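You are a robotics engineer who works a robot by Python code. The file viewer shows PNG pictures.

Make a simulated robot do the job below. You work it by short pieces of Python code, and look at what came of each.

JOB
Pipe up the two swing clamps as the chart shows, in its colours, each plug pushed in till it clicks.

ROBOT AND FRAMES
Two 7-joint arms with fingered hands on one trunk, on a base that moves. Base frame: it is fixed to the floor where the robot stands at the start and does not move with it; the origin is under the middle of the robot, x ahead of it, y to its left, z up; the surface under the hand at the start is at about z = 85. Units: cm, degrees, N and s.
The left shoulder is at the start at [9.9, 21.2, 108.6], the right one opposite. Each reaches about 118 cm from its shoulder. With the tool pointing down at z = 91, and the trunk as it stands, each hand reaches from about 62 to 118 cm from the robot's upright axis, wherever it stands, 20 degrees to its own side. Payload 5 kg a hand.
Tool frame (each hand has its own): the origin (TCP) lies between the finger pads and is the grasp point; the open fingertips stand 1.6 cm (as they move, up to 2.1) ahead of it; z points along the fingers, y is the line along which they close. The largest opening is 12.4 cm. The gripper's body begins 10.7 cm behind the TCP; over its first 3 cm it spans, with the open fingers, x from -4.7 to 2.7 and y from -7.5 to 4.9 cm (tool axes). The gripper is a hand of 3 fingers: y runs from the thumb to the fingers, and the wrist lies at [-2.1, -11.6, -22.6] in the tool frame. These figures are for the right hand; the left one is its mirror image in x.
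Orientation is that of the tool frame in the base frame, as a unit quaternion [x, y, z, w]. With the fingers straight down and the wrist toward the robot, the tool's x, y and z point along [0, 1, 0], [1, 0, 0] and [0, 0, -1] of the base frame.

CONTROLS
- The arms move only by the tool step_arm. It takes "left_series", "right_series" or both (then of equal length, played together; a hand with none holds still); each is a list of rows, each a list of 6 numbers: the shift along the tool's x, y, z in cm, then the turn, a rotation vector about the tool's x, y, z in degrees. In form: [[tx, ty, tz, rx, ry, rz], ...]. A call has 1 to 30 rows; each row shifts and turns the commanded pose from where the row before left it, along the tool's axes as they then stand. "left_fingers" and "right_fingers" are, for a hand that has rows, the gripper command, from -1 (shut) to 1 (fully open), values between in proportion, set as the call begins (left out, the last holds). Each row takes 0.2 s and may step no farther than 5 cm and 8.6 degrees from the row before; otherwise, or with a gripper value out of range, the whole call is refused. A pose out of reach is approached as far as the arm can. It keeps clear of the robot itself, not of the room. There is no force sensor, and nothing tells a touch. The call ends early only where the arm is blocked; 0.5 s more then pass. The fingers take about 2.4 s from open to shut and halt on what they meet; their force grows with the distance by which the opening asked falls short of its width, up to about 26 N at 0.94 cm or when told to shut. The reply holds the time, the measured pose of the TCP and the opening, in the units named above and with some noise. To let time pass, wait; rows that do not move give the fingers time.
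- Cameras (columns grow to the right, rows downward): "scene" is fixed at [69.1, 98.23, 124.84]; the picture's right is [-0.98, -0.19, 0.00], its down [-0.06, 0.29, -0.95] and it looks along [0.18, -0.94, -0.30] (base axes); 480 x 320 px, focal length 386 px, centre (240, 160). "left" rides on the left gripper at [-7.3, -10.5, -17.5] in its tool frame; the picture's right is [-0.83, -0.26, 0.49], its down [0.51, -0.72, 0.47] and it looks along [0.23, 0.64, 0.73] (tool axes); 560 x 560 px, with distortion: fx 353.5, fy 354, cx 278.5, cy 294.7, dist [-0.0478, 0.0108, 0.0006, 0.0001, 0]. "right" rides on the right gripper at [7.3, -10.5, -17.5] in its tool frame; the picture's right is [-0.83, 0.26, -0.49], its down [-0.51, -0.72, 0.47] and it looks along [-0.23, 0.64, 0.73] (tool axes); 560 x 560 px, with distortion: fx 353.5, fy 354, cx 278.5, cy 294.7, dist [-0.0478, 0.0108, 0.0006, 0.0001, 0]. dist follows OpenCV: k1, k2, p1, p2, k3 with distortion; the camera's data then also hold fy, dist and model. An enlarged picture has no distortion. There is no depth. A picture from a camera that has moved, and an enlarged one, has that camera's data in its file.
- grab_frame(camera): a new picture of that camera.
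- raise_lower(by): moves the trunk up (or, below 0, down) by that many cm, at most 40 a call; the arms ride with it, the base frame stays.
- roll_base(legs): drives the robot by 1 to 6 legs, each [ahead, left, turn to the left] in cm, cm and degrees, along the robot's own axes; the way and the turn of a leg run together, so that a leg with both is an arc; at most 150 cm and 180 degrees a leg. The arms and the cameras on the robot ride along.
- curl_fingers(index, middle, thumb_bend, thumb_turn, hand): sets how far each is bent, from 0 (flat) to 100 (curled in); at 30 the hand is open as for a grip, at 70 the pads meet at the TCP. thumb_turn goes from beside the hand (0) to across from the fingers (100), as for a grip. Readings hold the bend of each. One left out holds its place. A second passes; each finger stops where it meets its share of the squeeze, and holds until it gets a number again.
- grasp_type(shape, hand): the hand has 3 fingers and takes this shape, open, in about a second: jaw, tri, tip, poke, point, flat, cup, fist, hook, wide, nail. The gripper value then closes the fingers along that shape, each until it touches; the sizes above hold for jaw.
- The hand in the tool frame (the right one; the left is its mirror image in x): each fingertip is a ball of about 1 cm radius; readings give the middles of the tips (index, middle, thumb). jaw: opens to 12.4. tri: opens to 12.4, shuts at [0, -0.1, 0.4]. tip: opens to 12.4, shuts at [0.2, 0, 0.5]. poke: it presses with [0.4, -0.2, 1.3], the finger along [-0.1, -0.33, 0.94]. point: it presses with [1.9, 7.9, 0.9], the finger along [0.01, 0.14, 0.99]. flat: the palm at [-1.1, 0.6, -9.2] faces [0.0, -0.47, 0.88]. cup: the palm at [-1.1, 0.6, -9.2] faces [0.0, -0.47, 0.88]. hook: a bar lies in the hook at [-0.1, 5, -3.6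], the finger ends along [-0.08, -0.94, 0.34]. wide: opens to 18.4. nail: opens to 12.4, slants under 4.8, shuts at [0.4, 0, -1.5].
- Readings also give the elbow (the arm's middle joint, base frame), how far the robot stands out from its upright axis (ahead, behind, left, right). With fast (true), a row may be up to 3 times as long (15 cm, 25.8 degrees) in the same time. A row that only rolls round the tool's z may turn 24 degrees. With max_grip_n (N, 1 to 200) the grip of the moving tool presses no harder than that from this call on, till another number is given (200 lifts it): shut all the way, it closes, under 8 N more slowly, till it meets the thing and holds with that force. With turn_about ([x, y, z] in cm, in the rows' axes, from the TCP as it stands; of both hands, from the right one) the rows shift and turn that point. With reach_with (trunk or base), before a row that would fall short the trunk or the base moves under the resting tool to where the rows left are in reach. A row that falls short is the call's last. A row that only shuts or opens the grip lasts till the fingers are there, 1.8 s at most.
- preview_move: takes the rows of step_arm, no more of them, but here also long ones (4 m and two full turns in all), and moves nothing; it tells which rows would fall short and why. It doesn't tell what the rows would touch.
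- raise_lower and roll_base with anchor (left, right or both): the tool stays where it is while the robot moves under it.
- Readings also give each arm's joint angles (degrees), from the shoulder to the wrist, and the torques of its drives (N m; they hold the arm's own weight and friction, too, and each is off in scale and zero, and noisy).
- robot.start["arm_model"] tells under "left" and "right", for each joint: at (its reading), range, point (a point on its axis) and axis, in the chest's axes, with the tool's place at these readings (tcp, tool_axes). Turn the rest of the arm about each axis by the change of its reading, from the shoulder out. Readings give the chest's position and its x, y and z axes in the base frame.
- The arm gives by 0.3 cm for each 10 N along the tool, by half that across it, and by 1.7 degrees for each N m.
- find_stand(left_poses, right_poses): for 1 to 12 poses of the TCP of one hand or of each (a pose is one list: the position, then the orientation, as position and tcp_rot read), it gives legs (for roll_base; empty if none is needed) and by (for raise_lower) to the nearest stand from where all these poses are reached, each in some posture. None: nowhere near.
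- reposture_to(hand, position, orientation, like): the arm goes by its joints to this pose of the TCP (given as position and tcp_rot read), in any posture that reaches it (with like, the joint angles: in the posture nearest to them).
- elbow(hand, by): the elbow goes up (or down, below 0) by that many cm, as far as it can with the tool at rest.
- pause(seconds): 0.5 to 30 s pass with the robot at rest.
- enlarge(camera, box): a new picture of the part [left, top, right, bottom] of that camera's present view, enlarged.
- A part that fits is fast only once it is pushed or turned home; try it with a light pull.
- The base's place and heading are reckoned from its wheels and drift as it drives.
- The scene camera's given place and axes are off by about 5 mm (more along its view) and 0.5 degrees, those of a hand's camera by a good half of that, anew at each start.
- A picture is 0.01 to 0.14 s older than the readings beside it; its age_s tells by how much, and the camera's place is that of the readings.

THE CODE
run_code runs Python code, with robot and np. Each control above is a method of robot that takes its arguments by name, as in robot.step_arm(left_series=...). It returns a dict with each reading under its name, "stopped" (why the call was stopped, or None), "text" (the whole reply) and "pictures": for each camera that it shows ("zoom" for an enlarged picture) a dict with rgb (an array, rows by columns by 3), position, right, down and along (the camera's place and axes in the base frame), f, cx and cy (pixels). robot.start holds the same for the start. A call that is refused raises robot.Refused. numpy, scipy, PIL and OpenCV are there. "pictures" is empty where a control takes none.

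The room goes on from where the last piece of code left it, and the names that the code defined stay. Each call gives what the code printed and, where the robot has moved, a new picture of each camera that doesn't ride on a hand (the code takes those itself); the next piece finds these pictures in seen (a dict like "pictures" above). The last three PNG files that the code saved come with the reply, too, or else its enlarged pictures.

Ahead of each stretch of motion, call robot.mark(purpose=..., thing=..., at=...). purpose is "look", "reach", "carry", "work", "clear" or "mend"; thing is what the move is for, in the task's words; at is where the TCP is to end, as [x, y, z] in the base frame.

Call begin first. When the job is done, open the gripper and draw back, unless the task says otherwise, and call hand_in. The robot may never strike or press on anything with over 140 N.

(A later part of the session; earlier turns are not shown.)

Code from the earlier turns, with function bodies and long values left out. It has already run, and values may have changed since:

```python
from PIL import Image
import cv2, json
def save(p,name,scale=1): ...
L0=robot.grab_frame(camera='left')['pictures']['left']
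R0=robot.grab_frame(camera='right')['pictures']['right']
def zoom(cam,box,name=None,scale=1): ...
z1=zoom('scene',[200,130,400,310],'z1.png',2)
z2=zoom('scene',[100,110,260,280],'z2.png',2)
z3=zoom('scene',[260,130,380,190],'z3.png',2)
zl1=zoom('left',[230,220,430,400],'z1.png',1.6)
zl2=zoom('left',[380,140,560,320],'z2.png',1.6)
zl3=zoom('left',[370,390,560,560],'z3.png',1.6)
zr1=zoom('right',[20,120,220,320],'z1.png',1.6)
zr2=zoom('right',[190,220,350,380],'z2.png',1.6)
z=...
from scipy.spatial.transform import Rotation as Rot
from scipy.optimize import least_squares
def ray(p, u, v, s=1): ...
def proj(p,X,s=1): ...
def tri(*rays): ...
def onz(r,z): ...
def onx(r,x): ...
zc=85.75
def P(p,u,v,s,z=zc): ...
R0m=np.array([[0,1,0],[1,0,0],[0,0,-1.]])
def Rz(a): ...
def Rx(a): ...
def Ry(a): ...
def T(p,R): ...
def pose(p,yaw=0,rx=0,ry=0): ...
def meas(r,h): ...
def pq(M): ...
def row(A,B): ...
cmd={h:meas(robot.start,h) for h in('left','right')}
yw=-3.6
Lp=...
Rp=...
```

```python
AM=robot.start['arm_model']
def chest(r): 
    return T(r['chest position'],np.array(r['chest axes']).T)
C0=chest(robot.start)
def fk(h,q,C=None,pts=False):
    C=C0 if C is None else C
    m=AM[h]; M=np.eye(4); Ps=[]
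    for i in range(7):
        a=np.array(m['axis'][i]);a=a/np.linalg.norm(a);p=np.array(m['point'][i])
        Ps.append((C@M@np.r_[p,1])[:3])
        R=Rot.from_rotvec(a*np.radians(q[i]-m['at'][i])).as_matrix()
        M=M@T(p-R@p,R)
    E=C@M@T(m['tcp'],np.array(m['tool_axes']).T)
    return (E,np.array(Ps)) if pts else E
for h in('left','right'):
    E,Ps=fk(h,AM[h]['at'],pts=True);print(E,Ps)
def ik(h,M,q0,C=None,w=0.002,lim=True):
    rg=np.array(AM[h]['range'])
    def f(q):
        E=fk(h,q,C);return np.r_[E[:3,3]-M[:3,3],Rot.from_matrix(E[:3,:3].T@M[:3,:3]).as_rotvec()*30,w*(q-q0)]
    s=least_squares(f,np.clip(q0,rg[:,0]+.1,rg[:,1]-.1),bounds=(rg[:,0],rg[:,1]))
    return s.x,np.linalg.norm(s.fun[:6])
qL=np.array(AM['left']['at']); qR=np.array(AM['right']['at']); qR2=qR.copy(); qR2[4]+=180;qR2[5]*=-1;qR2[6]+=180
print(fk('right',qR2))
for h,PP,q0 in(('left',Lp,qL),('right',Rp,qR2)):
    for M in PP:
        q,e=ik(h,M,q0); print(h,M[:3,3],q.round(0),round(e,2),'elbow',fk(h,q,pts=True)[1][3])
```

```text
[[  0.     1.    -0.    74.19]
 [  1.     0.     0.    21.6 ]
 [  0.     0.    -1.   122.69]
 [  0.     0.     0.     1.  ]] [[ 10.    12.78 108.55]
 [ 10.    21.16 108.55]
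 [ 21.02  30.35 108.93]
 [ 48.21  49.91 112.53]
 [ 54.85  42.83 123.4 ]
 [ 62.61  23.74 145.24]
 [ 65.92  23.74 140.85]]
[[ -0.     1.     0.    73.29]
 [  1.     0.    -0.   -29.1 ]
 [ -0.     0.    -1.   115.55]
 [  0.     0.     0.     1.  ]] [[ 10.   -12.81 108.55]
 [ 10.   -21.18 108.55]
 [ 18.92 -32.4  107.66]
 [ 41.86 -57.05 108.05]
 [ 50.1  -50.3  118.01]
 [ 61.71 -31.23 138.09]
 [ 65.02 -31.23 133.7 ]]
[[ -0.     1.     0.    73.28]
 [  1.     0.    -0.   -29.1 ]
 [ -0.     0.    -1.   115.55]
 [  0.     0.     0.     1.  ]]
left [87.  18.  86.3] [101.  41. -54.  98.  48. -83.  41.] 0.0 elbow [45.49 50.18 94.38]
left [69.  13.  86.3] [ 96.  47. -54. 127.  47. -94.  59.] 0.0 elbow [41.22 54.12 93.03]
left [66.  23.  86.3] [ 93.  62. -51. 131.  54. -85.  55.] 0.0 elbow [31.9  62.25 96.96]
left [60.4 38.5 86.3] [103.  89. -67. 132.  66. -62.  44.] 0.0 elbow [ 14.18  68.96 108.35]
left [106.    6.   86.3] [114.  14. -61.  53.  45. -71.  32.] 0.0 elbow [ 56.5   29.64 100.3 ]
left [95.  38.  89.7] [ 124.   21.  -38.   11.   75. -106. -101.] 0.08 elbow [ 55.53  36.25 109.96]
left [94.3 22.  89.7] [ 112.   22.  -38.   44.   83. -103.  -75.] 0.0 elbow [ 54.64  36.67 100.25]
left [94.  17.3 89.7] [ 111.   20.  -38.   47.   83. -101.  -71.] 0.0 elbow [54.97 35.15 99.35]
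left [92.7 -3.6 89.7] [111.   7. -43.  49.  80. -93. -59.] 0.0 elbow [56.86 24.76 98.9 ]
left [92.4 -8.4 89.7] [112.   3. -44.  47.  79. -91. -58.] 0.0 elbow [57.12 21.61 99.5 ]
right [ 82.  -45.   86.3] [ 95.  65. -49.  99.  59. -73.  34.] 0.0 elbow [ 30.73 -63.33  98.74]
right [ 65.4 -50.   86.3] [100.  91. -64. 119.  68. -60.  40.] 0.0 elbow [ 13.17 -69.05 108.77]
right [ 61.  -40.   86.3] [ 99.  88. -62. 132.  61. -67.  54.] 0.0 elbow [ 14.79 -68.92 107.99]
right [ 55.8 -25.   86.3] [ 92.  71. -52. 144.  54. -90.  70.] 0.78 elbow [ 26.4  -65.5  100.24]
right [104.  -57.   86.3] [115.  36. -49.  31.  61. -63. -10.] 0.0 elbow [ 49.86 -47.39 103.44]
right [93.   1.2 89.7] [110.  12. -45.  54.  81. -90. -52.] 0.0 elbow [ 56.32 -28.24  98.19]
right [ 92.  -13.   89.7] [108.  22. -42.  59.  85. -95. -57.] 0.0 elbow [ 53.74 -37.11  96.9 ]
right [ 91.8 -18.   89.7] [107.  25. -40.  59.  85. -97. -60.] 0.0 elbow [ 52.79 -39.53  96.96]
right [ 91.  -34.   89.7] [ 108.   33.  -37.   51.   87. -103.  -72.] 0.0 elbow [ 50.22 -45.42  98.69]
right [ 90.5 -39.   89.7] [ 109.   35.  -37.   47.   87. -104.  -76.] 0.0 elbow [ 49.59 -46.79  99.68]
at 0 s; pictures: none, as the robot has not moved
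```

```python
Mt=pose([80,-45,106],-5)
qt,e=ik('right',Mt,qR2);print(qt,e)
for s in np.linspace(0,1,9):
    E=fk('right',qR+(qt-qR)*s);print(round(s,2),E[:3,3],E[:3,2])
zb=zoom('scene',[262,138,292,158],'z1.png',2)
zb2=zoom('right',[220,370,300,450],'z2.png',1.2)
```

```text
[110.43  61.45 -42.92  96.86  64.89 -92.13  29.27] 0.00024825385304301793
0.0 [ 73.29 -29.1  115.55] [ 0. -0. -1.]
0.12 [ 72.77 -16.7  120.16] [-0.07  0.62 -0.78]
0.25 [ 70.59 -10.57 131.72] [-0.21  0.97 -0.15]
0.38 [ 72.04 -14.3  144.73] [-0.14  0.79  0.6 ]
0.5 [ 78.79 -25.63 151.25] [0.23 0.21 0.95]
0.62 [ 87.41 -38.22 146.71] [ 0.67 -0.36  0.65]
0.75 [ 92.27 -46.2  133.13] [ 0.82 -0.57 -0.08]
0.88 [ 89.66 -47.67 117.28] [ 0.54 -0.37 -0.76]
1.0 [ 80. -45. 106.] [-0.  0. -1.]
at 0 s; pictures: z1.png, z2.png
```

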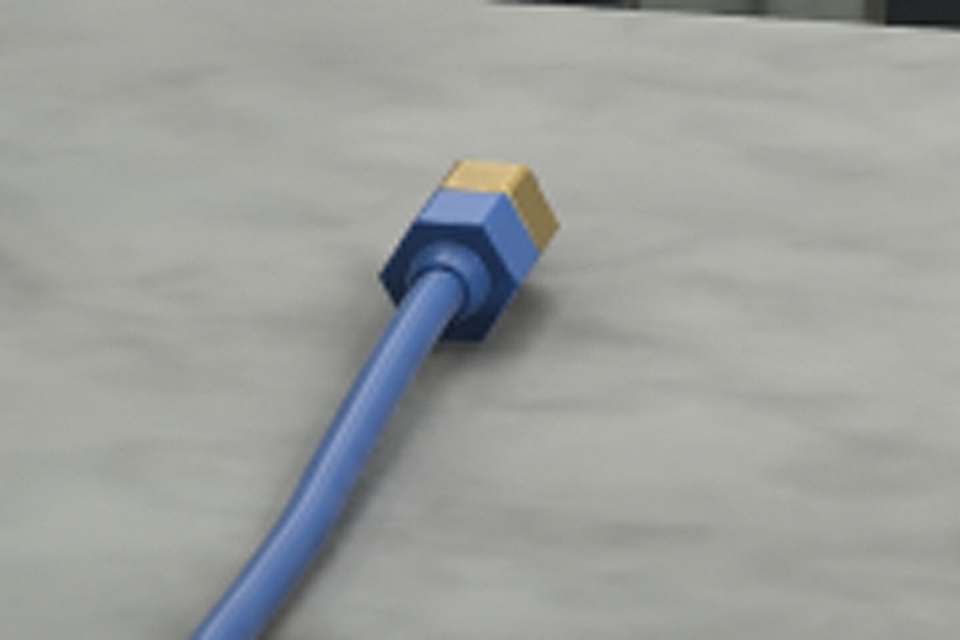

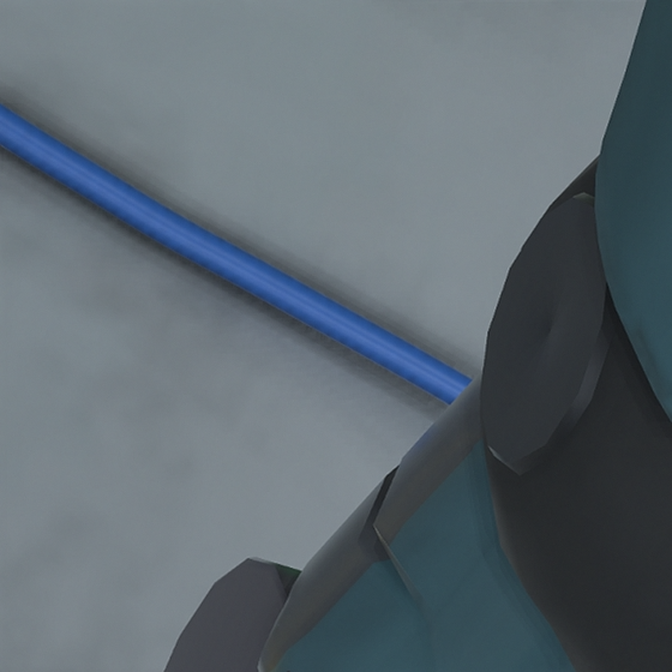

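```python
Mt=pose([81,-43,103],-5)
qt,e=ik('right',Mt,qR2)
robot.mark(purpose='reach',thing='blue tube, right plug',at=[82,-45,86.3])
try:
    r=robot.reposture_to(hand='right',position=pq(Mt)[:3],orientation=pq(Mt)[3:],like=[float(x) for x in qt])
    print(r['text'])
    last=r
    R1=robot.grab_frame(camera='right')['pictures']['right']; save(R1,'r1.png',1.6)
except robot.Refused as ex: print('refused',ex)
```

```text
time_s: 6.9
left_position: [74.01, 21.54, 122.78]
left_tcp_rot: [0.708, 0.707, 0.0, 0.0]
left_gripper_width: 12.39
left_shape: jaw
left_bend: [30.0, 30.0, 30.0, 97.0]
left_fingertips: [[-0.94, 7.16, 0.38], [1.58, 7.12, 0.47], [0.03, -7.28, 0.15]]
left_joint angles: [128.2, 39.8, -43.0, 100.8, 66.1, -115.2, 44.6]
left_joint torques: [36.65, 1.47, 10.82, -0.22, -1.52, 1.2, -0.15]
left_elbow: [47.92, 50.15, 112.59]
right_position: [81.01, -42.84, 102.95]
right_tcp_rot: [0.738, 0.675, 0.002, 0.001]
right_gripper_width: 12.37
right_shape: jaw
right_bend: [30.0, 30.0, 30.0, 97.0]
right_fingertips: [[0.89, 7.09, 0.41], [-1.67, 7.18, 0.45], [-0.01, -7.15, 0.27]]
right_joint angles: [114.7, 63.2, -53.6, 98.2, 66.5, -85.9, 33.6]
right_joint torques: [44.89, 7.17, 12.33, 0.57, -0.78, 0.77, 0.2]
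right_elbow: [33.9, -62.55, 105.82]
trunk travel left (down, up): [-27.5, 28.8]
robot x, y, heading: [0.14, -0.2, -0.1]
stands out: [90.4, 29.7, 59.6, 71.6]
chest position: [8.4, -0.0, 109.68]
chest axes: [[0.8072, 0.0, -0.5903], [0.0, 1.0, -0.0001], [0.5903, 0.0001, 0.8072]]
at 7 s; pictures: scene, r1.png
```

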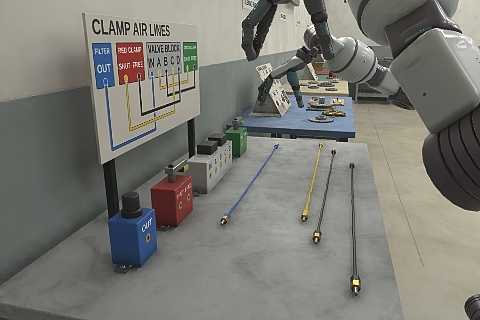

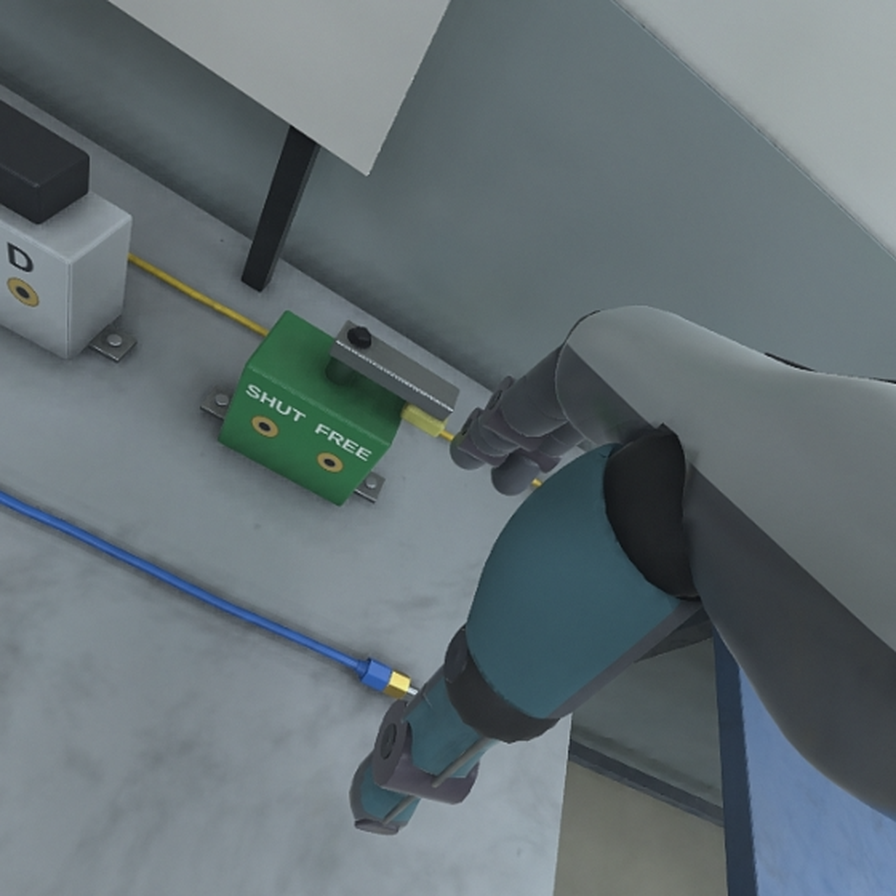

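```python
from scipy import ndimage as ndi
ports=dict(OUT=[98.15,37.88,89.15],RS=[97.26,22.19,89.1],RF=[96.95,17.35,89.1],IN=[96.03,1.2,89.1],A=[95.73,-3.6,89.1],B=[95.43,-8.4,89.1],C=[95.13,-13.2,89.1],D=[94.8,-18,89.1],GS=[93.85,-34,89.0],GF=[93.55,-38.8,89.0])
ports={k:np.array(v) for k,v in ports.items()}
CAL={c:np.zeros(6) for c in('left','right','scene')}
def meta(p,cam): 
    m={k:v for k,v in p.items() if k!='rgb'};m['cam']=cam;return m
def corr(p,cam=None,cal=None):
    cam=cam or p['cam']; d=(cal or CAL)[cam]
    Rc=np.array([p['right'],p['down'],p['along']]).T
    U,_,Vt=np.linalg.svd(Rc);Rc=U@Vt
    R2=Rc@Rot.from_rotvec(d[3:],degrees=True).as_matrix()
    q=dict(p);q['position']=np.array(p['position'])+Rc@d[:3];q['right'],q['down'],q['along']=R2.T;q['cam']=cam
    return q
def grab(cam):
    p=robot.grab_frame(camera=cam)['pictures'][cam];p['cam']=cam;return p
def zoom_at(cam,X,half=3,full=None,name=None,scale=1):
    full=full or grab(cam); c=corr(full)
    u,v=proj(c,X);d=(np.array(X)-c['position'])@c['along']
    H,W=full['rgb'].shape[:2]
    if d<3 or not(0<=u<W and 0<=v<H): return None
    hp=max(half*full['f']/d,12); hw=hp*W/H
    l=np.clip(u-hw,0,W-2*hw);t=np.clip(v-hp,0,H-2*hp)
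    z=zoom(cam,[round(l),round(t),round(l+2*hw),round(t+2*hp)],name,scale);z['cam']=cam
    return z
def find_port(z,X):
    c=corr(z);im=z['rgb'].astype(float);uv=proj(c,X);d=(X-c['position'])@c['along'];ppc=z['f']/d
    hsv=cv2.cvtColor(cv2.GaussianBlur(z['rgb'].astype(np.uint8),(0,0),1),cv2.COLOR_RGB2HSV)
    m=(hsv[...,0]>12)&(hsv[...,0]<34)&(hsv[...,1]>70)&(hsv[...,2]>55)
    fl=ndi.binary_fill_holes(m);holes=fl&~m
    lab,n=ndi.label(holes);best=None
    for i in range(1,n+1):
        a=lab==i
        if a.sum()<0.08*ppc**2 or a.sum()>1.5*ppc**2: continue
        cy,cx=ndi.center_of_mass(a);dd=np.hypot(cx-uv[0],cy-uv[1])/ppc
        if dd<1.2 and(best is None or dd<best[0]): best=(dd,cx,cy,a.sum()/ppc**2)
    return None if best is None else np.array(best[1:3])
OBS=[]
def add_ports(cam,names=None,full=None,verbose=True):
    full=full or grab(cam);got=[]
    for k in names or ports:
        z=zoom_at(cam,ports[k],2.5,full)
        if z is None: continue
        uv=find_port(z,ports[k])
        if uv is not None: OBS.append((k,meta(z,cam),uv));got.append(k)
    if verbose: print(cam,got)
for cam in('scene','left','right'): add_ports(cam)
for z in(zr1,zr2):
    z['cam']='right'
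    for k in ['IN','A','B','C','D','GS','GF']:
        uv=find_port(z,ports[k])
        if uv is not None: OBS.append((k,meta(z,'right'),uv));print(k,uv*1.6+.3)
zb=zoom_at('right',[82,-46,85.7],4,name='z1.png',scale=1.6)
zs=zoom_at('scene',[82,-46,85.7],4,name='z2.png',scale=2)
```

```text
scene ['OUT', 'RS', 'RF', 'IN', 'A', 'B', 'C', 'D']
left ['OUT', 'RS', 'RF', 'IN', 'A', 'B', 'C']
right ['D', 'GS', 'GF']
IN [140.84 303.25]
A [280.33 393.81]
B [414.68 481.15]
C [544.17 565.21]
D [668.94 646.16]
GS [375.58 569.81]
GF [514.87 660.31]
at 7 s; pictures: z1.png, z2.png
```

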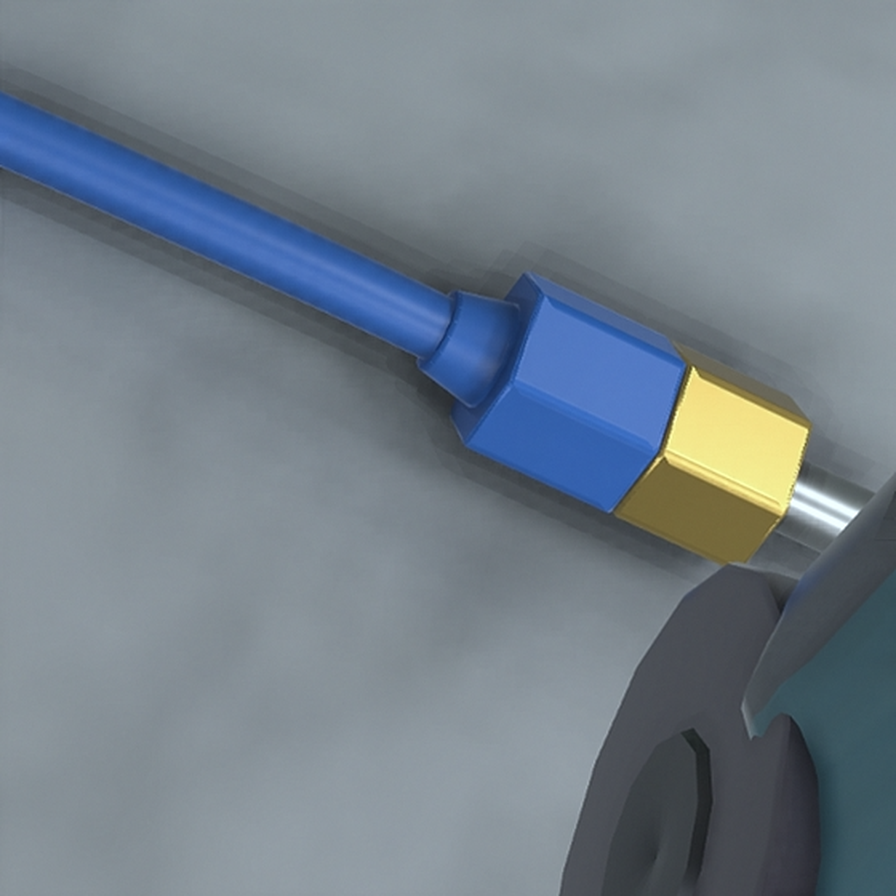

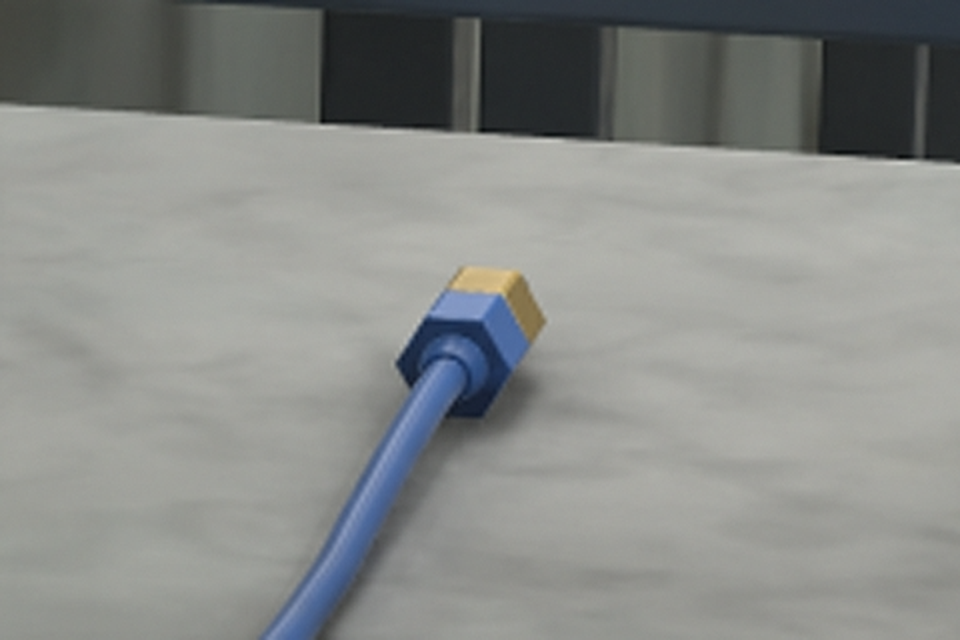

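```python
PN=list(ports)
EXTRA={}   # name -> list of (meta,uv) static tie points
def BA(verbose=True):
    global CAL
    cams=['left','right','scene'];en=list(EXTRA)
    x0=np.r_[np.concatenate([CAL[c] for c in cams]),95.95,0.062,89.1,[ports[k][1] for k in PN],np.concatenate([tri(*[ray(corr(m),*uv) for m,uv in EXTRA[k]])[0] for k in en]) if en else []]
    def unpack(x):
        cal={c:x[6*i:6*i+6] for i,c in enumerate(cams)}
        PP={k:np.array([x[18]+x[19]*x[21+i],x[21+i],x[20]]) for i,k in enumerate(PN)}
        for i,k in enumerate(en): PP[k]=x[31+3*i:34+3*i]
        return cal,PP
    allobs=OBS+[(k,m,uv) for k in en for m,uv in EXTRA[k]]
    def f(x):
        cal,PP=unpack(x);res=[]
        for k,m,uv in allobs:
            c=corr(m,cal=cal);d=(PP[k]-c['position'])@c['along']
            res+=list((proj(c,PP[k])-uv)*d/m['f']/0.04)
        for c in cams:
            s=0.5 if c=='scene' else 0.28
            res+=list(cal[c]/s)
        return np.array(res)
    s=least_squares(f,x0,loss='soft_l1',f_scale=2)
    CAL,PP=unpack(s.x)
    for k in PN: ports[k]=PP[k]
    rr=f(s.x)[:2*len(allobs)].reshape(-1,2)*0.04
    global FACEYAW; FACEYAW=-np.degrees(np.arctan(s.x[19]))
    if verbose:
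        sd=np.sqrt(np.diag(np.linalg.inv(s.jac.T@s.jac)))
        print('rms',rr.std().round(3),'max',np.abs(rr).max().round(3),'n',len(rr),'faceyaw',round(FACEYAW,2),'sd x,z',sd[18].round(3),sd[20].round(3))
        for c in cams: print(c,CAL[c])
        print({k:list(v.round(2)) for k,v in PP.items()})
    return rr
def px(u,v,s): return np.array([(u+.5)/s-.5,(v+.5)/s-.5])
for z,c in((zl1,'left'),(zl2,'left'),(zl3,'left'),(z1,'scene'),(z2,'scene'),(z3,'scene')): z['cam']=c
EXTRA['bR_rear_near']=[(meta(zb,'right'),px(511,381,1.6)),(meta(zs,'scene'),px(486,321,2))]
EXTRA['bR_rear_far']=[(meta(zb,'right'),px(542,289,1.6)),(meta(zs,'scene'),px(428,318,2))]
EXTRA['bR_front_near']=[(meta(zb,'right'),px(785,514,1.6)),(meta(zs,'scene'),px(517,271,2))]
EXTRA['bR_front_far']=[(meta(zb,'right'),px(809,423,1.6)),(meta(zs,'scene'),px(463,267,2))]
rr=BA()
zbl=zoom_at('left',[87.2,19.5,85.7],4,name='z1.png',scale=1.6)
zsl=zoom_at('scene',[87.2,19.5,85.7],3,name='z2.png',scale=2)
```

```text
rms 0.01 max 0.033 n 33 faceyaw -3.38 sd x,z 0.254 0.25
left [ 0.02 -0.15  0.27  0.12 -0.11 -0.02]
right [ 0.    0.05 -0.22  0.28  0.07 -0.04]
scene [ 0.25 -0.04  0.11  0.26 -0.23 -0.31]
{'OUT': [np.float64(98.18), np.float64(37.7), np.float64(89.49)], 'RS': [np.float64(97.26), np.float64(22.13), np.float64(89.49)], 'RF': [np.float64(96.97), np.float64(17.33), np.float64(89.49)], 'IN': [np.float64(96.03), np.float64(1.33), np.float64(89.49)], 'A': [np.float64(95.74), np.float64(-3.47), np.float64(89.49)], 'B': [np.float64(95.46), np.float64(-8.27), np.float64(89.49)], 'C': [np.float64(95.18), np.float64(-13.07), np.float64(89.49)], 'D': [np.float64(94.89), np.float64(-17.84), np.float64(89.49)], 'GS': [np.float64(93.95), np.float64(-33.84), np.float64(89.49)], 'GF': [np.float64(93.66), np.float64(-38.63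), np.float64(89.49)], 'bR_rear_near': [np.float64(82.48), np.float64(-46.17), np.float64(86.54)], 'bR_rear_far': [np.float64(83.35), np.float64(-46.22), np.float64(86.53)], 'bR_front_near': [np.float64(82.28), np.float64(-49.12), np.float64(86.53)], 'bR_front_far': [np.float64(83.12), np.float64(-49.14), np.float64(86.55)]}
at 7 s; pictures: z1.png, z2.png
```

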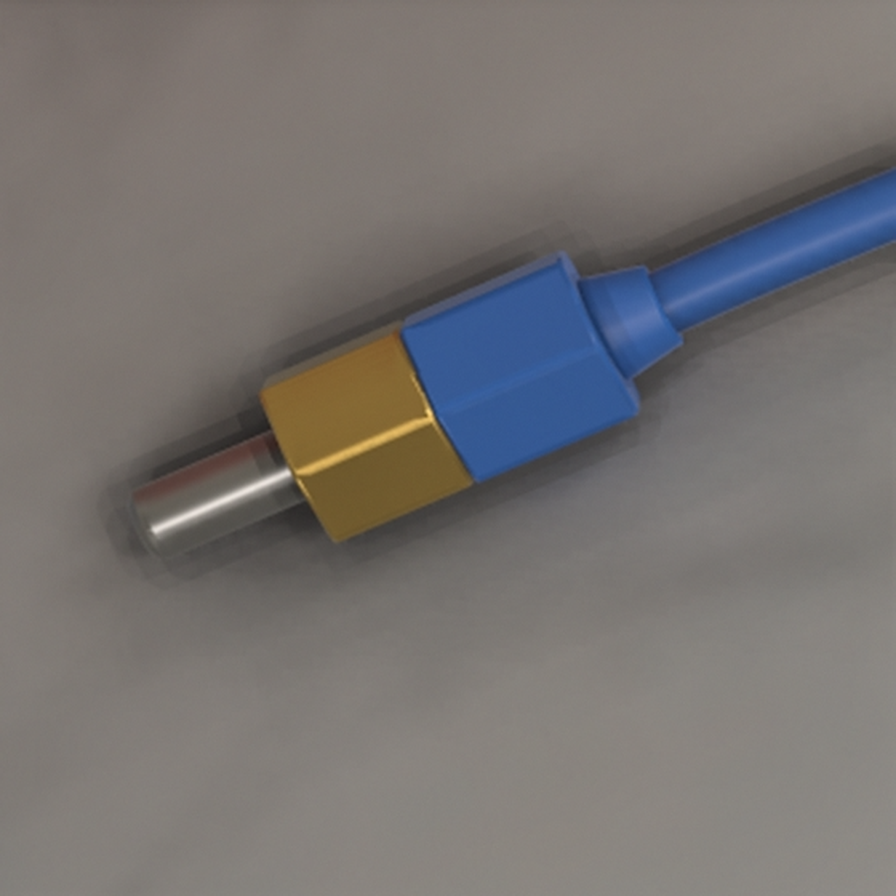

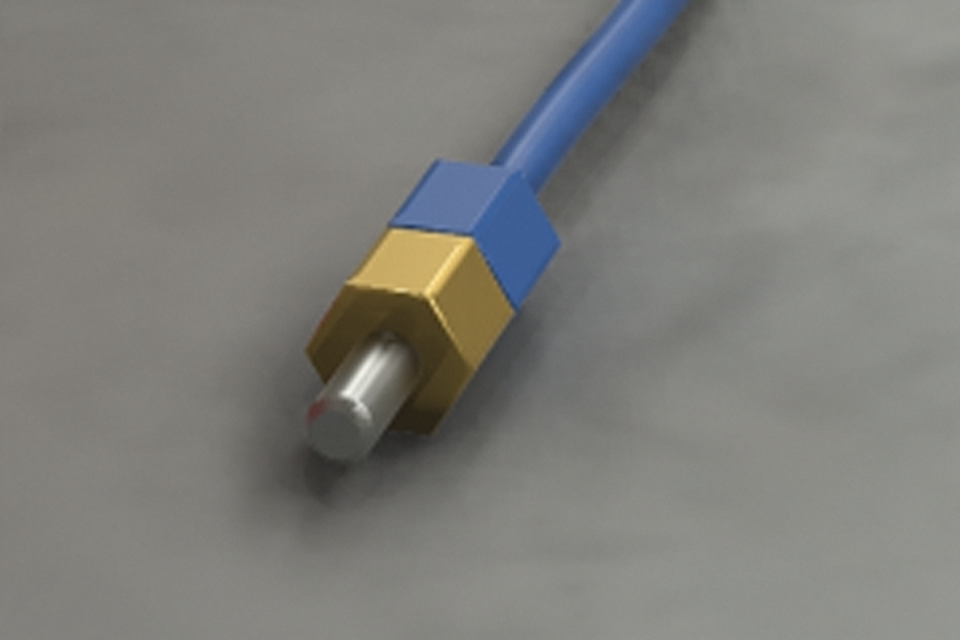

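```python
for nm,a,b in [('bL_front_near',(299,474),(431,296)),('bL_front_far',(262,398),(351,282)),('bL_rear_near',(612,356),(516,172)),('bL_rear_far',(562,256),(438,160)),('bL_front_side',(338,543),(474,371)),('bL_rear_side',(640,409),(561,244))]:
    EXTRA[nm]=[(meta(zbl,'left'),px(*a,1.6)),(meta(zsl,'scene'),px(*b,2))]
    print(nm,*tri(*[ray(corr(m),*uv) for m,uv in EXTRA[nm]]))
print('mid',tri(ray(corr(zbl),434,419,1.6),ray(corr(zsl),474,236,2)))
print('tip',tri(ray(corr(zbl),146,527,1.6),ray(corr(zsl),335,433,2)))
print('boot end',onz(ray(corr(zbl),668,302,1.6),85.78))
# plug frame: origin at centre of the front face, x toward the pin tip, z normal to a flat
HR=0.895;BL=3.0;BM=1.35;PL=1.5;PR=0.34
def projN(c,X):
    d=X-c['position'];w=d@c['along'];return np.stack([c['cx']+c['f']*(d@c['right'])/w,c['cy']+c['f']*(d@c['down'])/w],-1)
def plug_edges(M,c):
    cam=(np.linalg.inv(M)@np.r_[c['position'],1])[:3]
    V=[np.array([0,HR*np.cos(a),HR*np.sin(a)]) for a in np.radians(np.arange(6)*60)]
    vis=[]
    for i in range(6):
        m=(V[i]+V[(i+1)%6])/2;vis.append((cam-m)@m/np.linalg.norm(m)/np.linalg.norm(cam)>0.03)
    E=[];ex=np.array([1.,0,0])
    for i in range(6):
        a,b=V[i],V[(i+1)%6]
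        if vis[i] or vis[i-1]: E.append((a,a-BL*ex))
        if vis[i] or cam[0]>0: E.append((a,b))
        if vis[i]: E.append((a-BM*ex,b-BM*ex))
        if vis[i] or cam[0]<-BL: E.append((a-BL*ex,b-BL*ex))
    n=np.cross(ex,cam);n/=np.linalg.norm(n)
    x0=0 if cam[0]>0 else min(1.0,-cam[0]/np.hypot(cam[1],cam[2])*0.7)
    for s in(1,-1): E.append((s*PR*n+x0*ex,s*PR*n+(PL-0.1)*ex))
    return E
def xf(M,X): return X@M[:3,:3].T+M[:3,3]
def overlay(z,Ms,name=None,scale=1.6,pts=()):
    c=corr(z);im=np.array(Image.fromarray(z['rgb'].astype(np.uint8)).resize((int(z['rgb'].shape[1]*scale),int(z['rgb'].shape[0]*scale)),Image.LANCZOS))
    S=lambda uv:tuple(int(round(x*16)) for x in((uv+.5)*scale-.5))
    for M in Ms:
        for a,b in plug_edges(M,c):
            uv=projN(c,xf(M,np.array([a,b])));cv2.line(im,S(uv[0]),S(uv[1]),(255,0,255),1,cv2.LINE_AA,4)
        cv2.circle(im,S(projN(c,xf(M,np.array([PL,0,0])))),40,(0,255,0),1,cv2.LINE_AA,4)
    for X in pts: cv2.circle(im,S(projN(c,np.array(X))),48,(255,60,0),1,cv2.LINE_AA,4)
    if name: Image.fromarray(im).save(name)
    return im
def dM(x): return T(x[:3],Rot.from_rotvec(x[3:],degrees=True).as_matrix())
def fit_plug(M0,views,free=(0,1,5),searches=(0.35,0.2,0.1,0.06,0.05),masks=None,prior=None):
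    # views: list of zoom pictures or (picture, A) where A carries the plug pose to that picture's time
    vs=[v if isinstance(v,tuple) else (v,np.eye(4)) for v in views]
    ims=[cv2.GaussianBlur(np.sqrt(v['rgb'].astype(np.float32)+4)*16,(0,0),1.3) for v,_ in vs];cs=[corr(v) for v,_ in vs]
    M=M0.copy();free=list(free)
    for sr in searches:
        D=[]
        for j,((v,A),im,c) in enumerate(zip(vs,ims,cs)):
            W=A@M;ppc=c['f']/((W[:3,3]-c['position'])@c['along']);ts=np.arange(-sr*ppc,sr*ppc+.01,0.5)
            for a,b in plug_edges(W,c):
                n=max(3,int(np.linalg.norm(b-a)/0.12));X=a+(b-a)*np.linspace(.12,.88,n)[:,None]
                uv=projN(c,xf(W,X));t=uv[-1]-uv[0]
                if np.linalg.norm(t)<4: continue
                t/=np.linalg.norm(t);nn=np.array([-t[1],t[0]])
                for Xi,p in zip(X,uv):
                    if not(2<p[0]<im.shape[1]-2 and 2<p[1]<im.shape[0]-2): continue
                    if masks and masks[j] is not None and masks[j](Xi,p): continue
                    def samp(o):
                        q=p+o+ts[:,None]*nn
                        return np.stack([ndi.map_coordinates(im[...,k],[q[:,1],q[:,0]],order=1,mode='nearest') for k in range(3)],-1)
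                    g=np.linalg.norm((samp(nn+2*t)+samp(nn-2*t)-samp(-nn+2*t)-samp(-nn-2*t))/2,axis=1)
                    gw=g*np.exp(-0.5*(ts/(sr*ppc))**2);i=gw.argmax()
                    if g[i]>7 and 0<i<len(ts)-1: D.append((j,Xi,p+ts[i]*nn,nn,ppc))
        def f(y):
            x=np.zeros(6);x[free]=y;Mn=M@dM(x);r=[]
            for j in range(len(vs)):
                d=[e for e in D if e[0]==j]
                if d: r.append(((projN(cs[j],xf(vs[j][1]@Mn,np.array([e[1] for e in d])))-np.array([e[2] for e in d]))*np.array([e[3] for e in d])).sum(1)/d[0][4])
            dd=np.array(row(M0,Mn));r.append(dd*(np.array([.03,.03,.03,.001,.001,.001]) if prior is None else np.array(prior)))
            return np.concatenate(r)
        s=least_squares(f,np.zeros(len(free)),loss='cauchy',f_scale=max(sr/4,0.02));x=np.zeros(6);x[free]=s.x;M=M@dM(x)
    r=s.fun[:-6]
    return M,(len(r),int((np.abs(r)<0.025).sum()))
ZA=85.775
def flat(x,y,yaw): return T([x,y,ZA],Rz(yaw))
def desc(M): return 'front %s yaw %.1f pitch %.1f'%(M[:3,3],np.degrees(np.arctan2(M[1,0],M[0,0])),np.degrees(np.arcsin(M[2,0])))
PLg,q=fit_plug(flat(87.4,20.7,85),[zbl,zsl]);print(desc(PLg),q)
PRg,q=fit_plug(flat(82.7,-49.13,-94),[zb,zs]);print(desc(PRg),q)
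overlay(zbl,[PLg],'z1.png');overlay(zb,[PRg],'z2.png');_=overlay(zsl,[PLg],'z3.png',2)
```

```text
bL_front_near [87.3  20.68 86.48] [0.02 0.02]
bL_front_far [88.09 20.66 86.54] [0.03 0.03]
bL_rear_near [87.07 17.72 86.41] [0.1 0.1]
bL_rear_far [87.97 17.67 86.48] [0.01 0.01]
bL_front_side [86.87 20.73 85.76] [0.03 0.03]
bL_rear_side [86.69 17.77 85.74] [0.01 0.01]
mid (array([87.18, 19.37, 86.51]), array([0.03, 0.03]))
tip (array([87.85, 22.26, 85.75]), array([0.04, 0.04]))
boot end [87.44 17.08 85.78]
front [87.74 20.71 85.78] yaw 87.0 pitch 0.0 (311, 251)
front [ 82.71 -49.16  85.78] yaw -95.1 pitch 0.0 (284, 206)
at 7 s; pictures: z1.png, z2.png, z3.png
```

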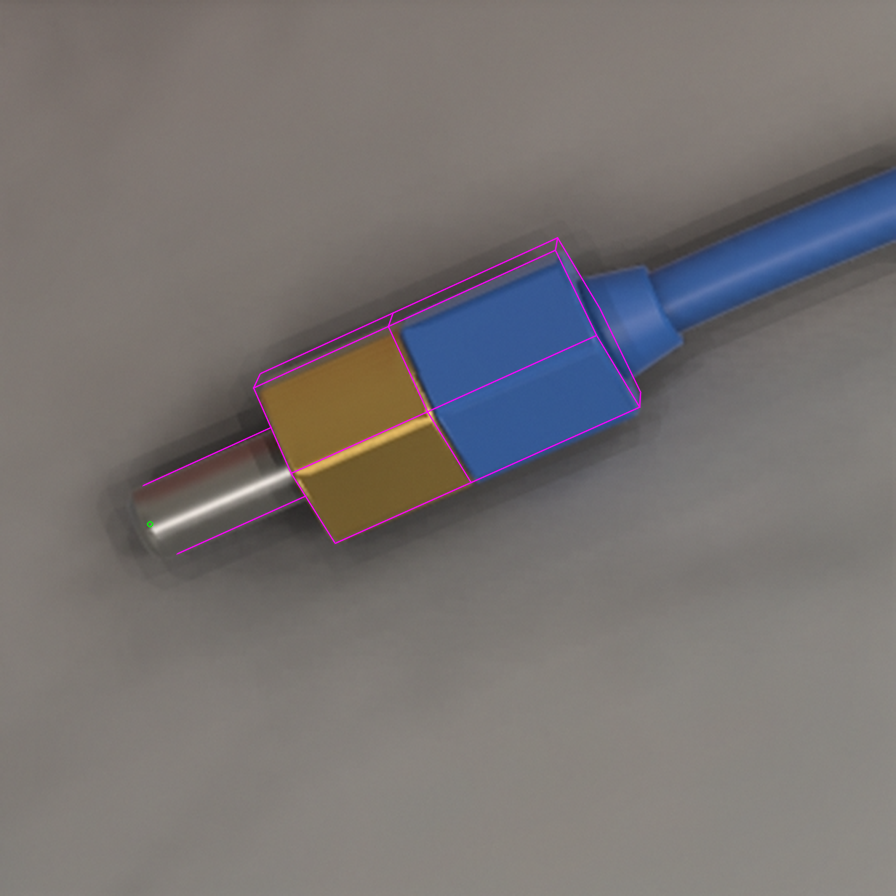

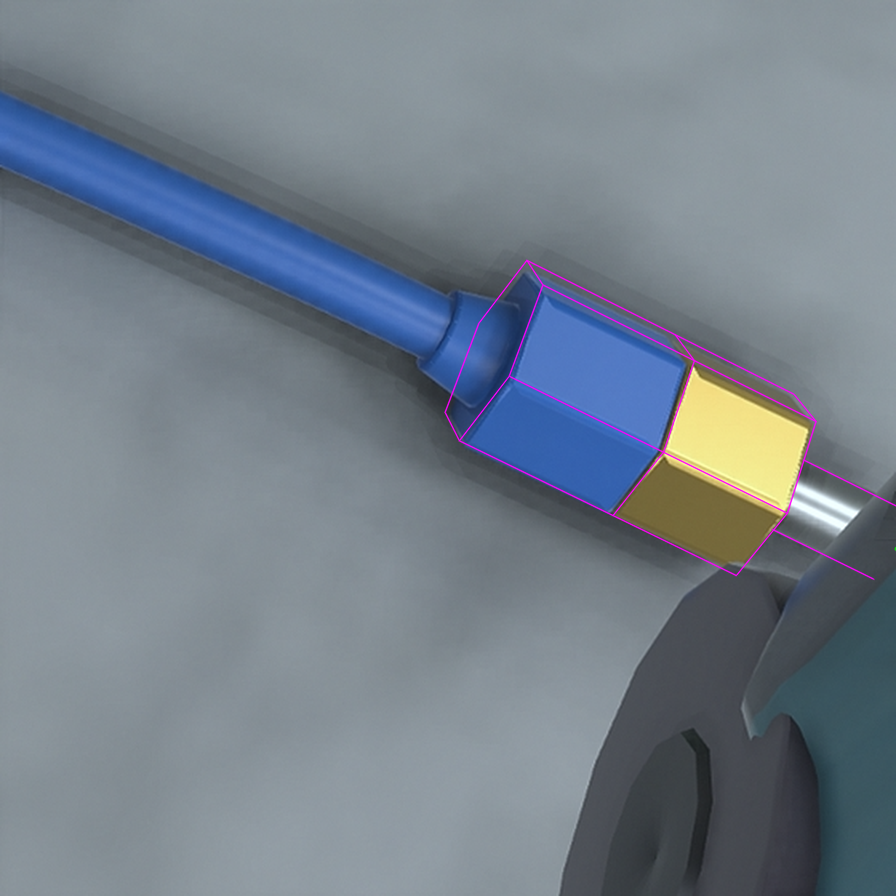

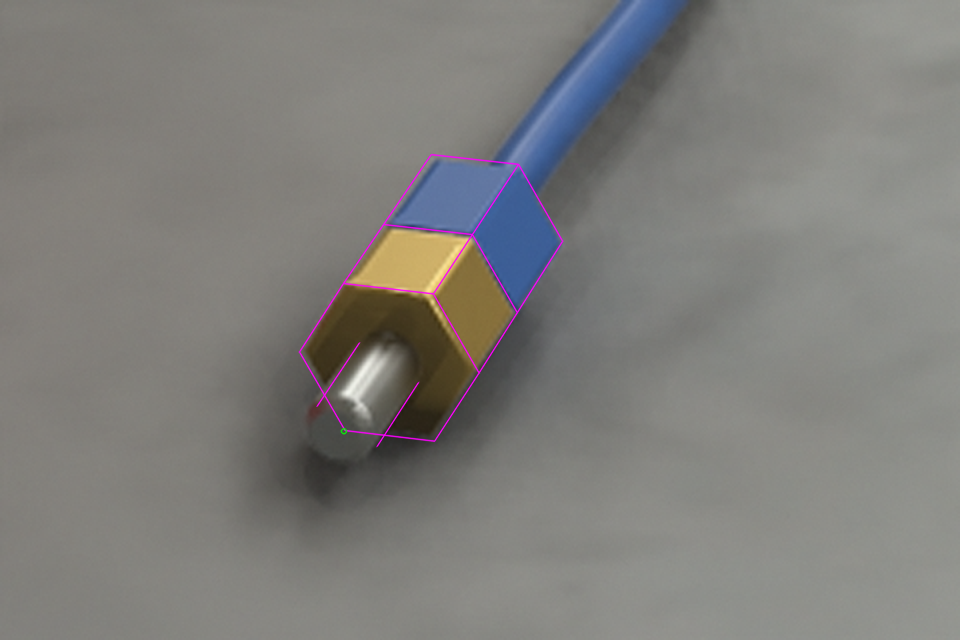

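```python
from scipy.interpolate import PchipInterpolator, CubicSpline
HR=0.845;PR=0.32;PL=1.55;ZA=85.75
PLg,q=fit_plug(flat(87.7,20.7,86),[zbl,zsl]);print(desc(PLg),q)
PRg,q=fit_plug(flat(82.7,-49.13,-94),[zb,zs]);print(desc(PRg),q)
def grasp(h,Pm,phi=6,s=2.55,dz=0.75,pitch=0,roll=0):
    # tool pose for a plug pose; s = TCP's distance behind the front face, dz = TCP above the axis
    if h=='left': Rg=np.diag([1.,-1,-1])@Rz(phi)@Ry(pitch)@Rx(roll)
    else: Rg=np.diag([-1.,1,-1])@Rz(-phi)@Ry(-pitch)@Rx(roll)
    return Pm@T([-s,0,dz],Rg)
def up(M,dz=0,dx=0,dy=0):
    N=M.copy();N[:3,3]+=[dx,dy,dz];return N
def sample(Ms,u,knots=None):
    Ps=np.array([M[:3,3] for M in Ms]);rv=[np.zeros(3)]
    for M in Ms[1:]: rv.append(Rot.from_matrix(M[:3,:3]@Ms[0][:3,:3].T).as_rotvec())
    rv=np.array(rv)
    if knots is None:
        d=np.linalg.norm(np.diff(Ps,axis=0),axis=1)+np.linalg.norm(np.diff(rv,axis=0),axis=1)*25+1e-3
        knots=np.r_[0,np.cumsum(d)]/d.sum()
    Y=PchipInterpolator(knots,np.c_[Ps,rv])(u)
    return [T(y[:3],Rot.from_rotvec(y[3:]).as_matrix()@Ms[0][:3,:3]) for y in Y]
def ease(n):
    t=np.arange(n+1)/n;v=np.minimum(1,np.minimum((np.arange(n)+1)/3.,(n-np.arange(n))/3.));return np.r_[0,np.cumsum(v)]/v.sum()
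def plan(L=None,R=None,step=3.5,rot=7,n=None,knots=None):
    W={h:[cmd[h]]+list(w) for h,w in(('left',L),('right',R)) if w is not None}
    k=n or 1
    while True:
        S={h:sample(w,ease(k),knots) for h,w in W.items()}
        rows={h:[row(a,b) for a,b in zip(s[:-1],s[1:])] for h,s in S.items()}
        A=np.array(sum(rows.values(),[]))
        if np.linalg.norm(A[:,:3],axis=1).max()<=step and np.linalg.norm(A[:,3:],axis=1).max()<=rot: return rows,S
        k+=1
LOG=[]
def report(r,hs=('left','right')):
    for h in hs:
        M=meas(r,h);e=M[:3,3]-cmd[h][:3,3];er=Rot.from_matrix(M[:3,:3]@cmd[h][:3,:3].T).as_rotvec(degrees=True)
        print(h,'pos',M[:3,3],'err',e,'rot',er,'w',r[h+'_gripper_width'],'tips',r[h+'_fingertips'],'q',r[h+'_joint angles'])
    print('t',r['time_s'],'stopped',r['stopped'],'chest',r['chest position'])
def move(L=None,R=None,fl=None,fr=None,quiet=False,**kw):
    global last
    ex={k:kw.pop(k) for k in('max_grip_n','reach_with') if k in kw}
    rows,S=plan(L,R,**kw);N=len(next(iter(rows.values())))
    for i in range(0,N,30):
        a={h+'_series':rw[i:i+30] for h,rw in rows.items()}
        if fl is not None: a['left_fingers']=fl
        if fr is not None: a['right_fingers']=fr
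        r=robot.step_arm(**a,**ex);last=r;LOG.append({k:v for k,v in r.items() if k!='pictures'})
        for h in S: cmd[h]=S[h][min(i+30,N)]
        if r['stopped']:
            print('STOPPED',r['text']);
            for h in S: cmd[h]=meas(r,h)
            break
    if not quiet: print('rows',N);report(r,list(S))
    return r
def preview(L=None,R=None,**kw):
    rows,S=plan(L,R,**kw)
    return robot.preview_move(**{h+'_series':rw[:30] for h,rw in rows.items()})['text']
def W2G(w): return 2*w/12.4-1
cmd={h:meas(last,h) for h in('left','right')}
GL=grasp('left',PLg);GR=grasp('right',PRg);print(GL,GR)
print(preview([up(GL,4.5)],[up(GR,4.5)]))
robot.mark(purpose='reach',thing='blue tube, both plugs',at=list(map(float,GL[:3,3])))
r=move([up(GL,4.5)],[up(GR,4.5)],fl=W2G(3.8),fr=W2G(3.8))
print(r['text'])
FL=grab('left');FR=grab('right');save(FL,'l.png',1.6);save(FR,'r.png',1.6)
```

```text
front [87.74 20.69 85.75] yaw 85.8 pitch 0.0 (321, 245)
front [ 82.69 -49.19  85.75] yaw -95.2 pitch 0.0 (296, 230)
[[ 0.18  0.98  0.   87.56]
 [ 0.98 -0.18  0.   18.15]
 [ 0.    0.   -1.   86.5 ]
 [ 0.    0.    0.    1.  ]] [[ -0.01   1.     0.    82.91]
 [  1.     0.01   0.   -46.65]
 [  0.     0.    -1.    86.5 ]
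 [  0.     0.     0.     1.  ]]
every row is in reach
left fingertips at the last pose, as now bent (base frame): [[94.5, 16.1, 90.6], [94.9, 18.6, 90.5], [80.5, 19.5, 90.8]]
right fingertips at the last pose, as now bent (base frame): [[90.0, -45.8, 90.6], [90.1, -48.3, 90.5], [75.7, -46.9, 90.8]]
rows 12
left pos [87.61 18.2  90.82] err [ 0.05  0.05 -0.18] rot [-0.09 -0.07  0.38] w 4.01 tips [[-0.84, 2.95, 0.56], [1.44, 2.83, 0.39], [0.07, -3.03, 0.29]] q [109.7, 42.9, -60.6, 96.2, 57.0, -79.0, 36.9]
right pos [ 82.84 -46.84  90.95] err [-0.07 -0.19 -0.05] rot [-0.09  0.57  0.29] w 3.97 tips [[0.79, 2.96, 0.46], [-1.42, 2.84, 0.38], [0.03, -2.88, 0.26]] q [104.9, 66.3, -55.7, 94.5, 67.8, -71.5, 24.0]
t 9.8 stopped None chest [8.41, -0.01, 109.71]
time_s: 9.8
left_position: [87.61, 18.2, 90.82]
left_tcp_rot: [0.765, 0.644, 0.0, 0.001]
left_gripper_width: 4.01
left_shape: jaw
left_bend: [58.0, 58.0, 57.0, 100.0]
left_fingertips: [[-0.84, 2.95, 0.56], [1.44, 2.83, 0.39], [0.07, -3.03, 0.29]]
left_joint angles: [109.7, 42.9, -60.6, 96.2, 57.0, -79.0, 36.9]
left_joint torques: [39.86, 6.05, 15.92, 4.22, -1.44, 1.16, -0.07]
left_elbow: [46.06, 51.45, 99.77]
right_position: [82.84, -46.84, 90.95]
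right_tcp_rot: [0.7, 0.714, -0.004, -0.003]
right_gripper_width: 3.97
right_shape: jaw
right_bend: [58.0, 58.0, 57.0, 100.0]
right_fingertips: [[0.79, 2.96, 0.46], [-1.42, 2.84, 0.38], [0.03, -2.88, 0.26]]
right_joint angles: [104.9, 66.3, -55.7, 94.5, 67.8, -71.5, 24.0]
right_joint torques: [43.65, 7.76, 14.43, 2.79, -0.4, 1.03, 0.12]
right_elbow: [31.03, -63.94, 102.42]
left joints allow a turn about the tool's z of: [180.0, -160.0]
right joints allow a turn about the tool's z of: [170.0, -170.0]
trunk travel left (down, up): [-27.5, 28.8]
robot x, y, heading: [0.14, -0.2, -0.1]
stands out: [95.6, 29.7, 61.0, 72.4]
chest position: [8.41, -0.01, 109.71]
chest axes: [[0.8072, 0.0, -0.5903], [0.0, 1.0, 0.0], [0.5903, 0.0, 0.8072]]
at 10 s; pictures: scene, l.png, r.png
```

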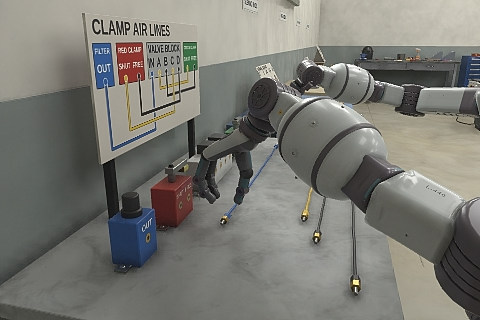

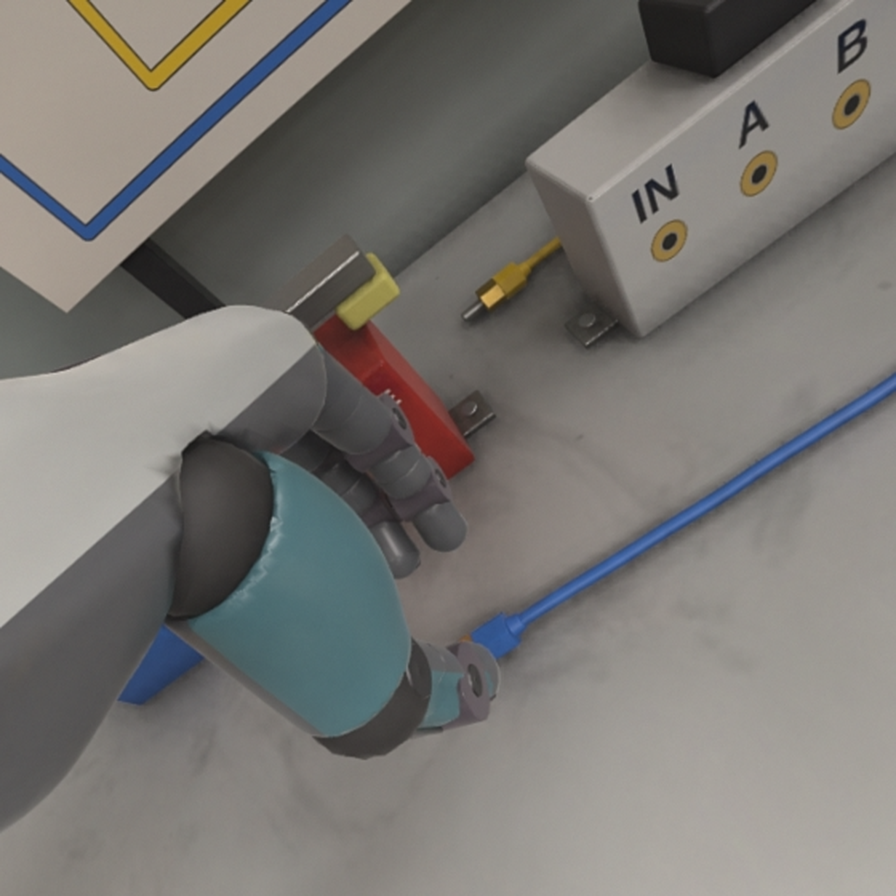

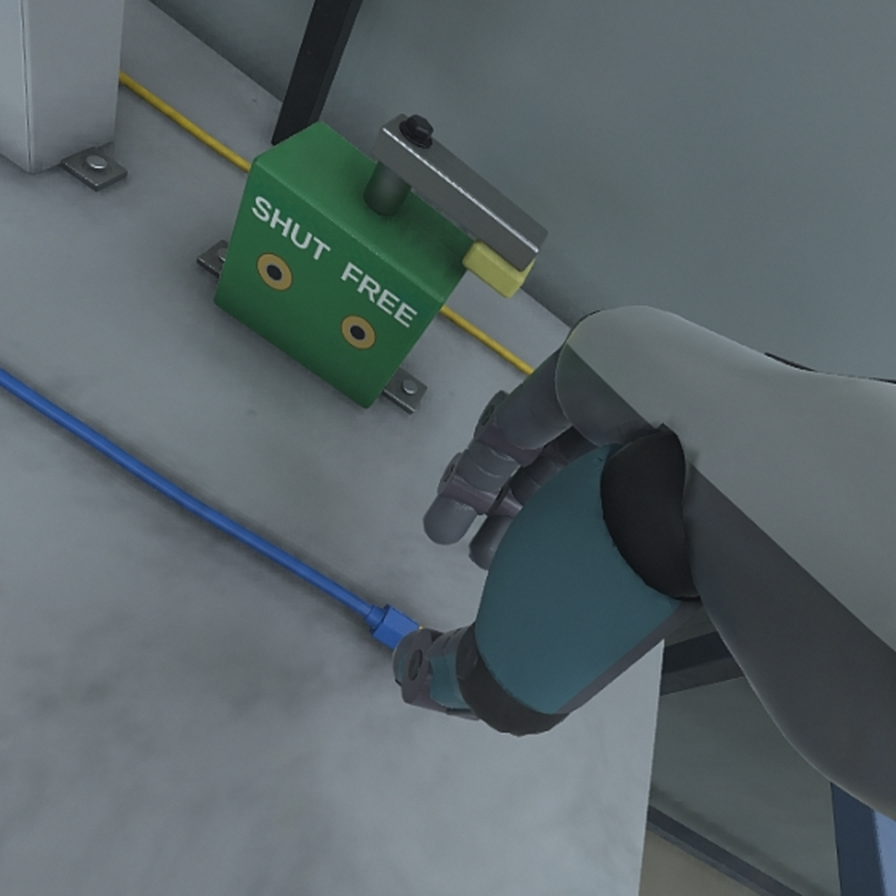

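```python
add_ports('left',full=FL);add_ports('right',full=FR)
rr=BA()
def tips(r,h): return xf(meas(r,h),np.array(r[h+'_fingertips']))
def circles(im,z,Xs,rad,scale):
    c=corr(z)
    for X in Xs:
        uv=(projN(c,X)+.5)*scale-.5;d=np.linalg.norm(X-c['position']);w=(X-c['position'])@c['along']
        cv2.circle(im,(int(uv[0]*16),int(uv[1]*16)),int(rad*c['f']/w*scale*16),(255,255,0),1,cv2.LINE_AA,4)
    return im
zl=zoom_at('left',meas(last,'left')[:3,3]+[0,0,-2],5.5,FL);zr=zoom_at('right',meas(last,'right')[:3,3]+[0,0,-2],5.5,FR);zs2=zoom_at('scene',meas(last,'left')[:3,3]+[0,0,-1],6)
PLg,q=fit_plug(PLg,[zbl,zsl,zl]);print(desc(PLg),q)
PRg,q=fit_plug(PRg,[zb,zs,zr]);print(desc(PRg),q)
Image.fromarray(circles(overlay(zl,[PLg]),zl,tips(last,'left'),1,1.6)).save('z1.png')
Image.fromarray(circles(overlay(zr,[PRg]),zr,tips(last,'right'),1,1.6)).save('z2.png')
Image.fromarray(circles(overlay(zs2,[PLg],scale=2),zs2,tips(last,'left'),1,2)).save('z3.png')
```

```text
left ['IN', 'A', 'B']
right ['GS', 'GF']
rms 0.015 max 0.078 n 50 faceyaw -3.48 sd x,z 0.195 0.223
left [ 0.23 -0.05  0.37  0.49 -0.26 -0.04]
right [-0.05 -0.12 -0.3   0.26  0.26  0.04]
scene [ 0.3  -0.35  0.24  0.23 -0.3  -0.06]
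{'OUT': [np.float64(98.33), np.float64(37.44), np.float64(89.76)], 'RS': [np.float64(97.38), np.float64(21.93), np.float64(89.76)], 'RF': [np.float64(97.09), np.float64(17.16), np.float64(89.76)], 'IN': [np.float64(96.12), np.float64(1.25), np.float64(89.76)], 'A': [np.float64(95.83), np.float64(-3.53), np.float64(89.76)], 'B': [np.float64(95.54), np.float64(-8.31), np.float64(89.76)], 'C': [np.float64(95.25), np.float64(-13.09), np.float64(89.76)], 'D': [np.float64(94.96), np.float64(-17.87), np.float64(89.76)], 'GS': [np.float64(93.99), np.float64(-33.82), np.float64(89.76)], 'GF': [np.float64(93.7), np.float64(-38.6), np.float64(89.76)], 'bR_rear_near': [np.float64(82.57), np.float64(-46.11), np.float64(86.72)], 'bR_rear_far': [np.float64(83.44), np.float64(-46.17), np.float64(86.71)], 'bR_front_near': [np.float64(82.37), np.float64(-49.06), np.float64(86.7)], 'bR_front_far': [np.float64(83.2), np.float64(-49.09), np.float64(86.72)], 'bL_front_near': [np.float64(87.46), np.float64(20.5), np.float64(86.72)], 'bL_front_far': [np.float64(88.24), np.float64(20.48), np.float64(86.78)], 'bL_rear_near': [np.float64(87.21), np.float64(17.55), np.float64(86.65)], 'bL_rear_far': [np.float64(88.12), np.float64(17.51), np.float64(86.73)], 'bL_front_side': [np.float64(87.03), np.float64(20.56), np.float64(86.0)], 'bL_rear_side': [np.float64(86.85), np.float64(17.61), np.float64(85.98)]}
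front [88.03 20.56 85.75] yaw 85.0 pitch 0.0 (389, 308)
front [ 82.87 -49.19  85.75] yaw -95.0 pitch 0.0 (353, 288)
at 10 s; pictures: z1.png, z2.png, z3.png
```

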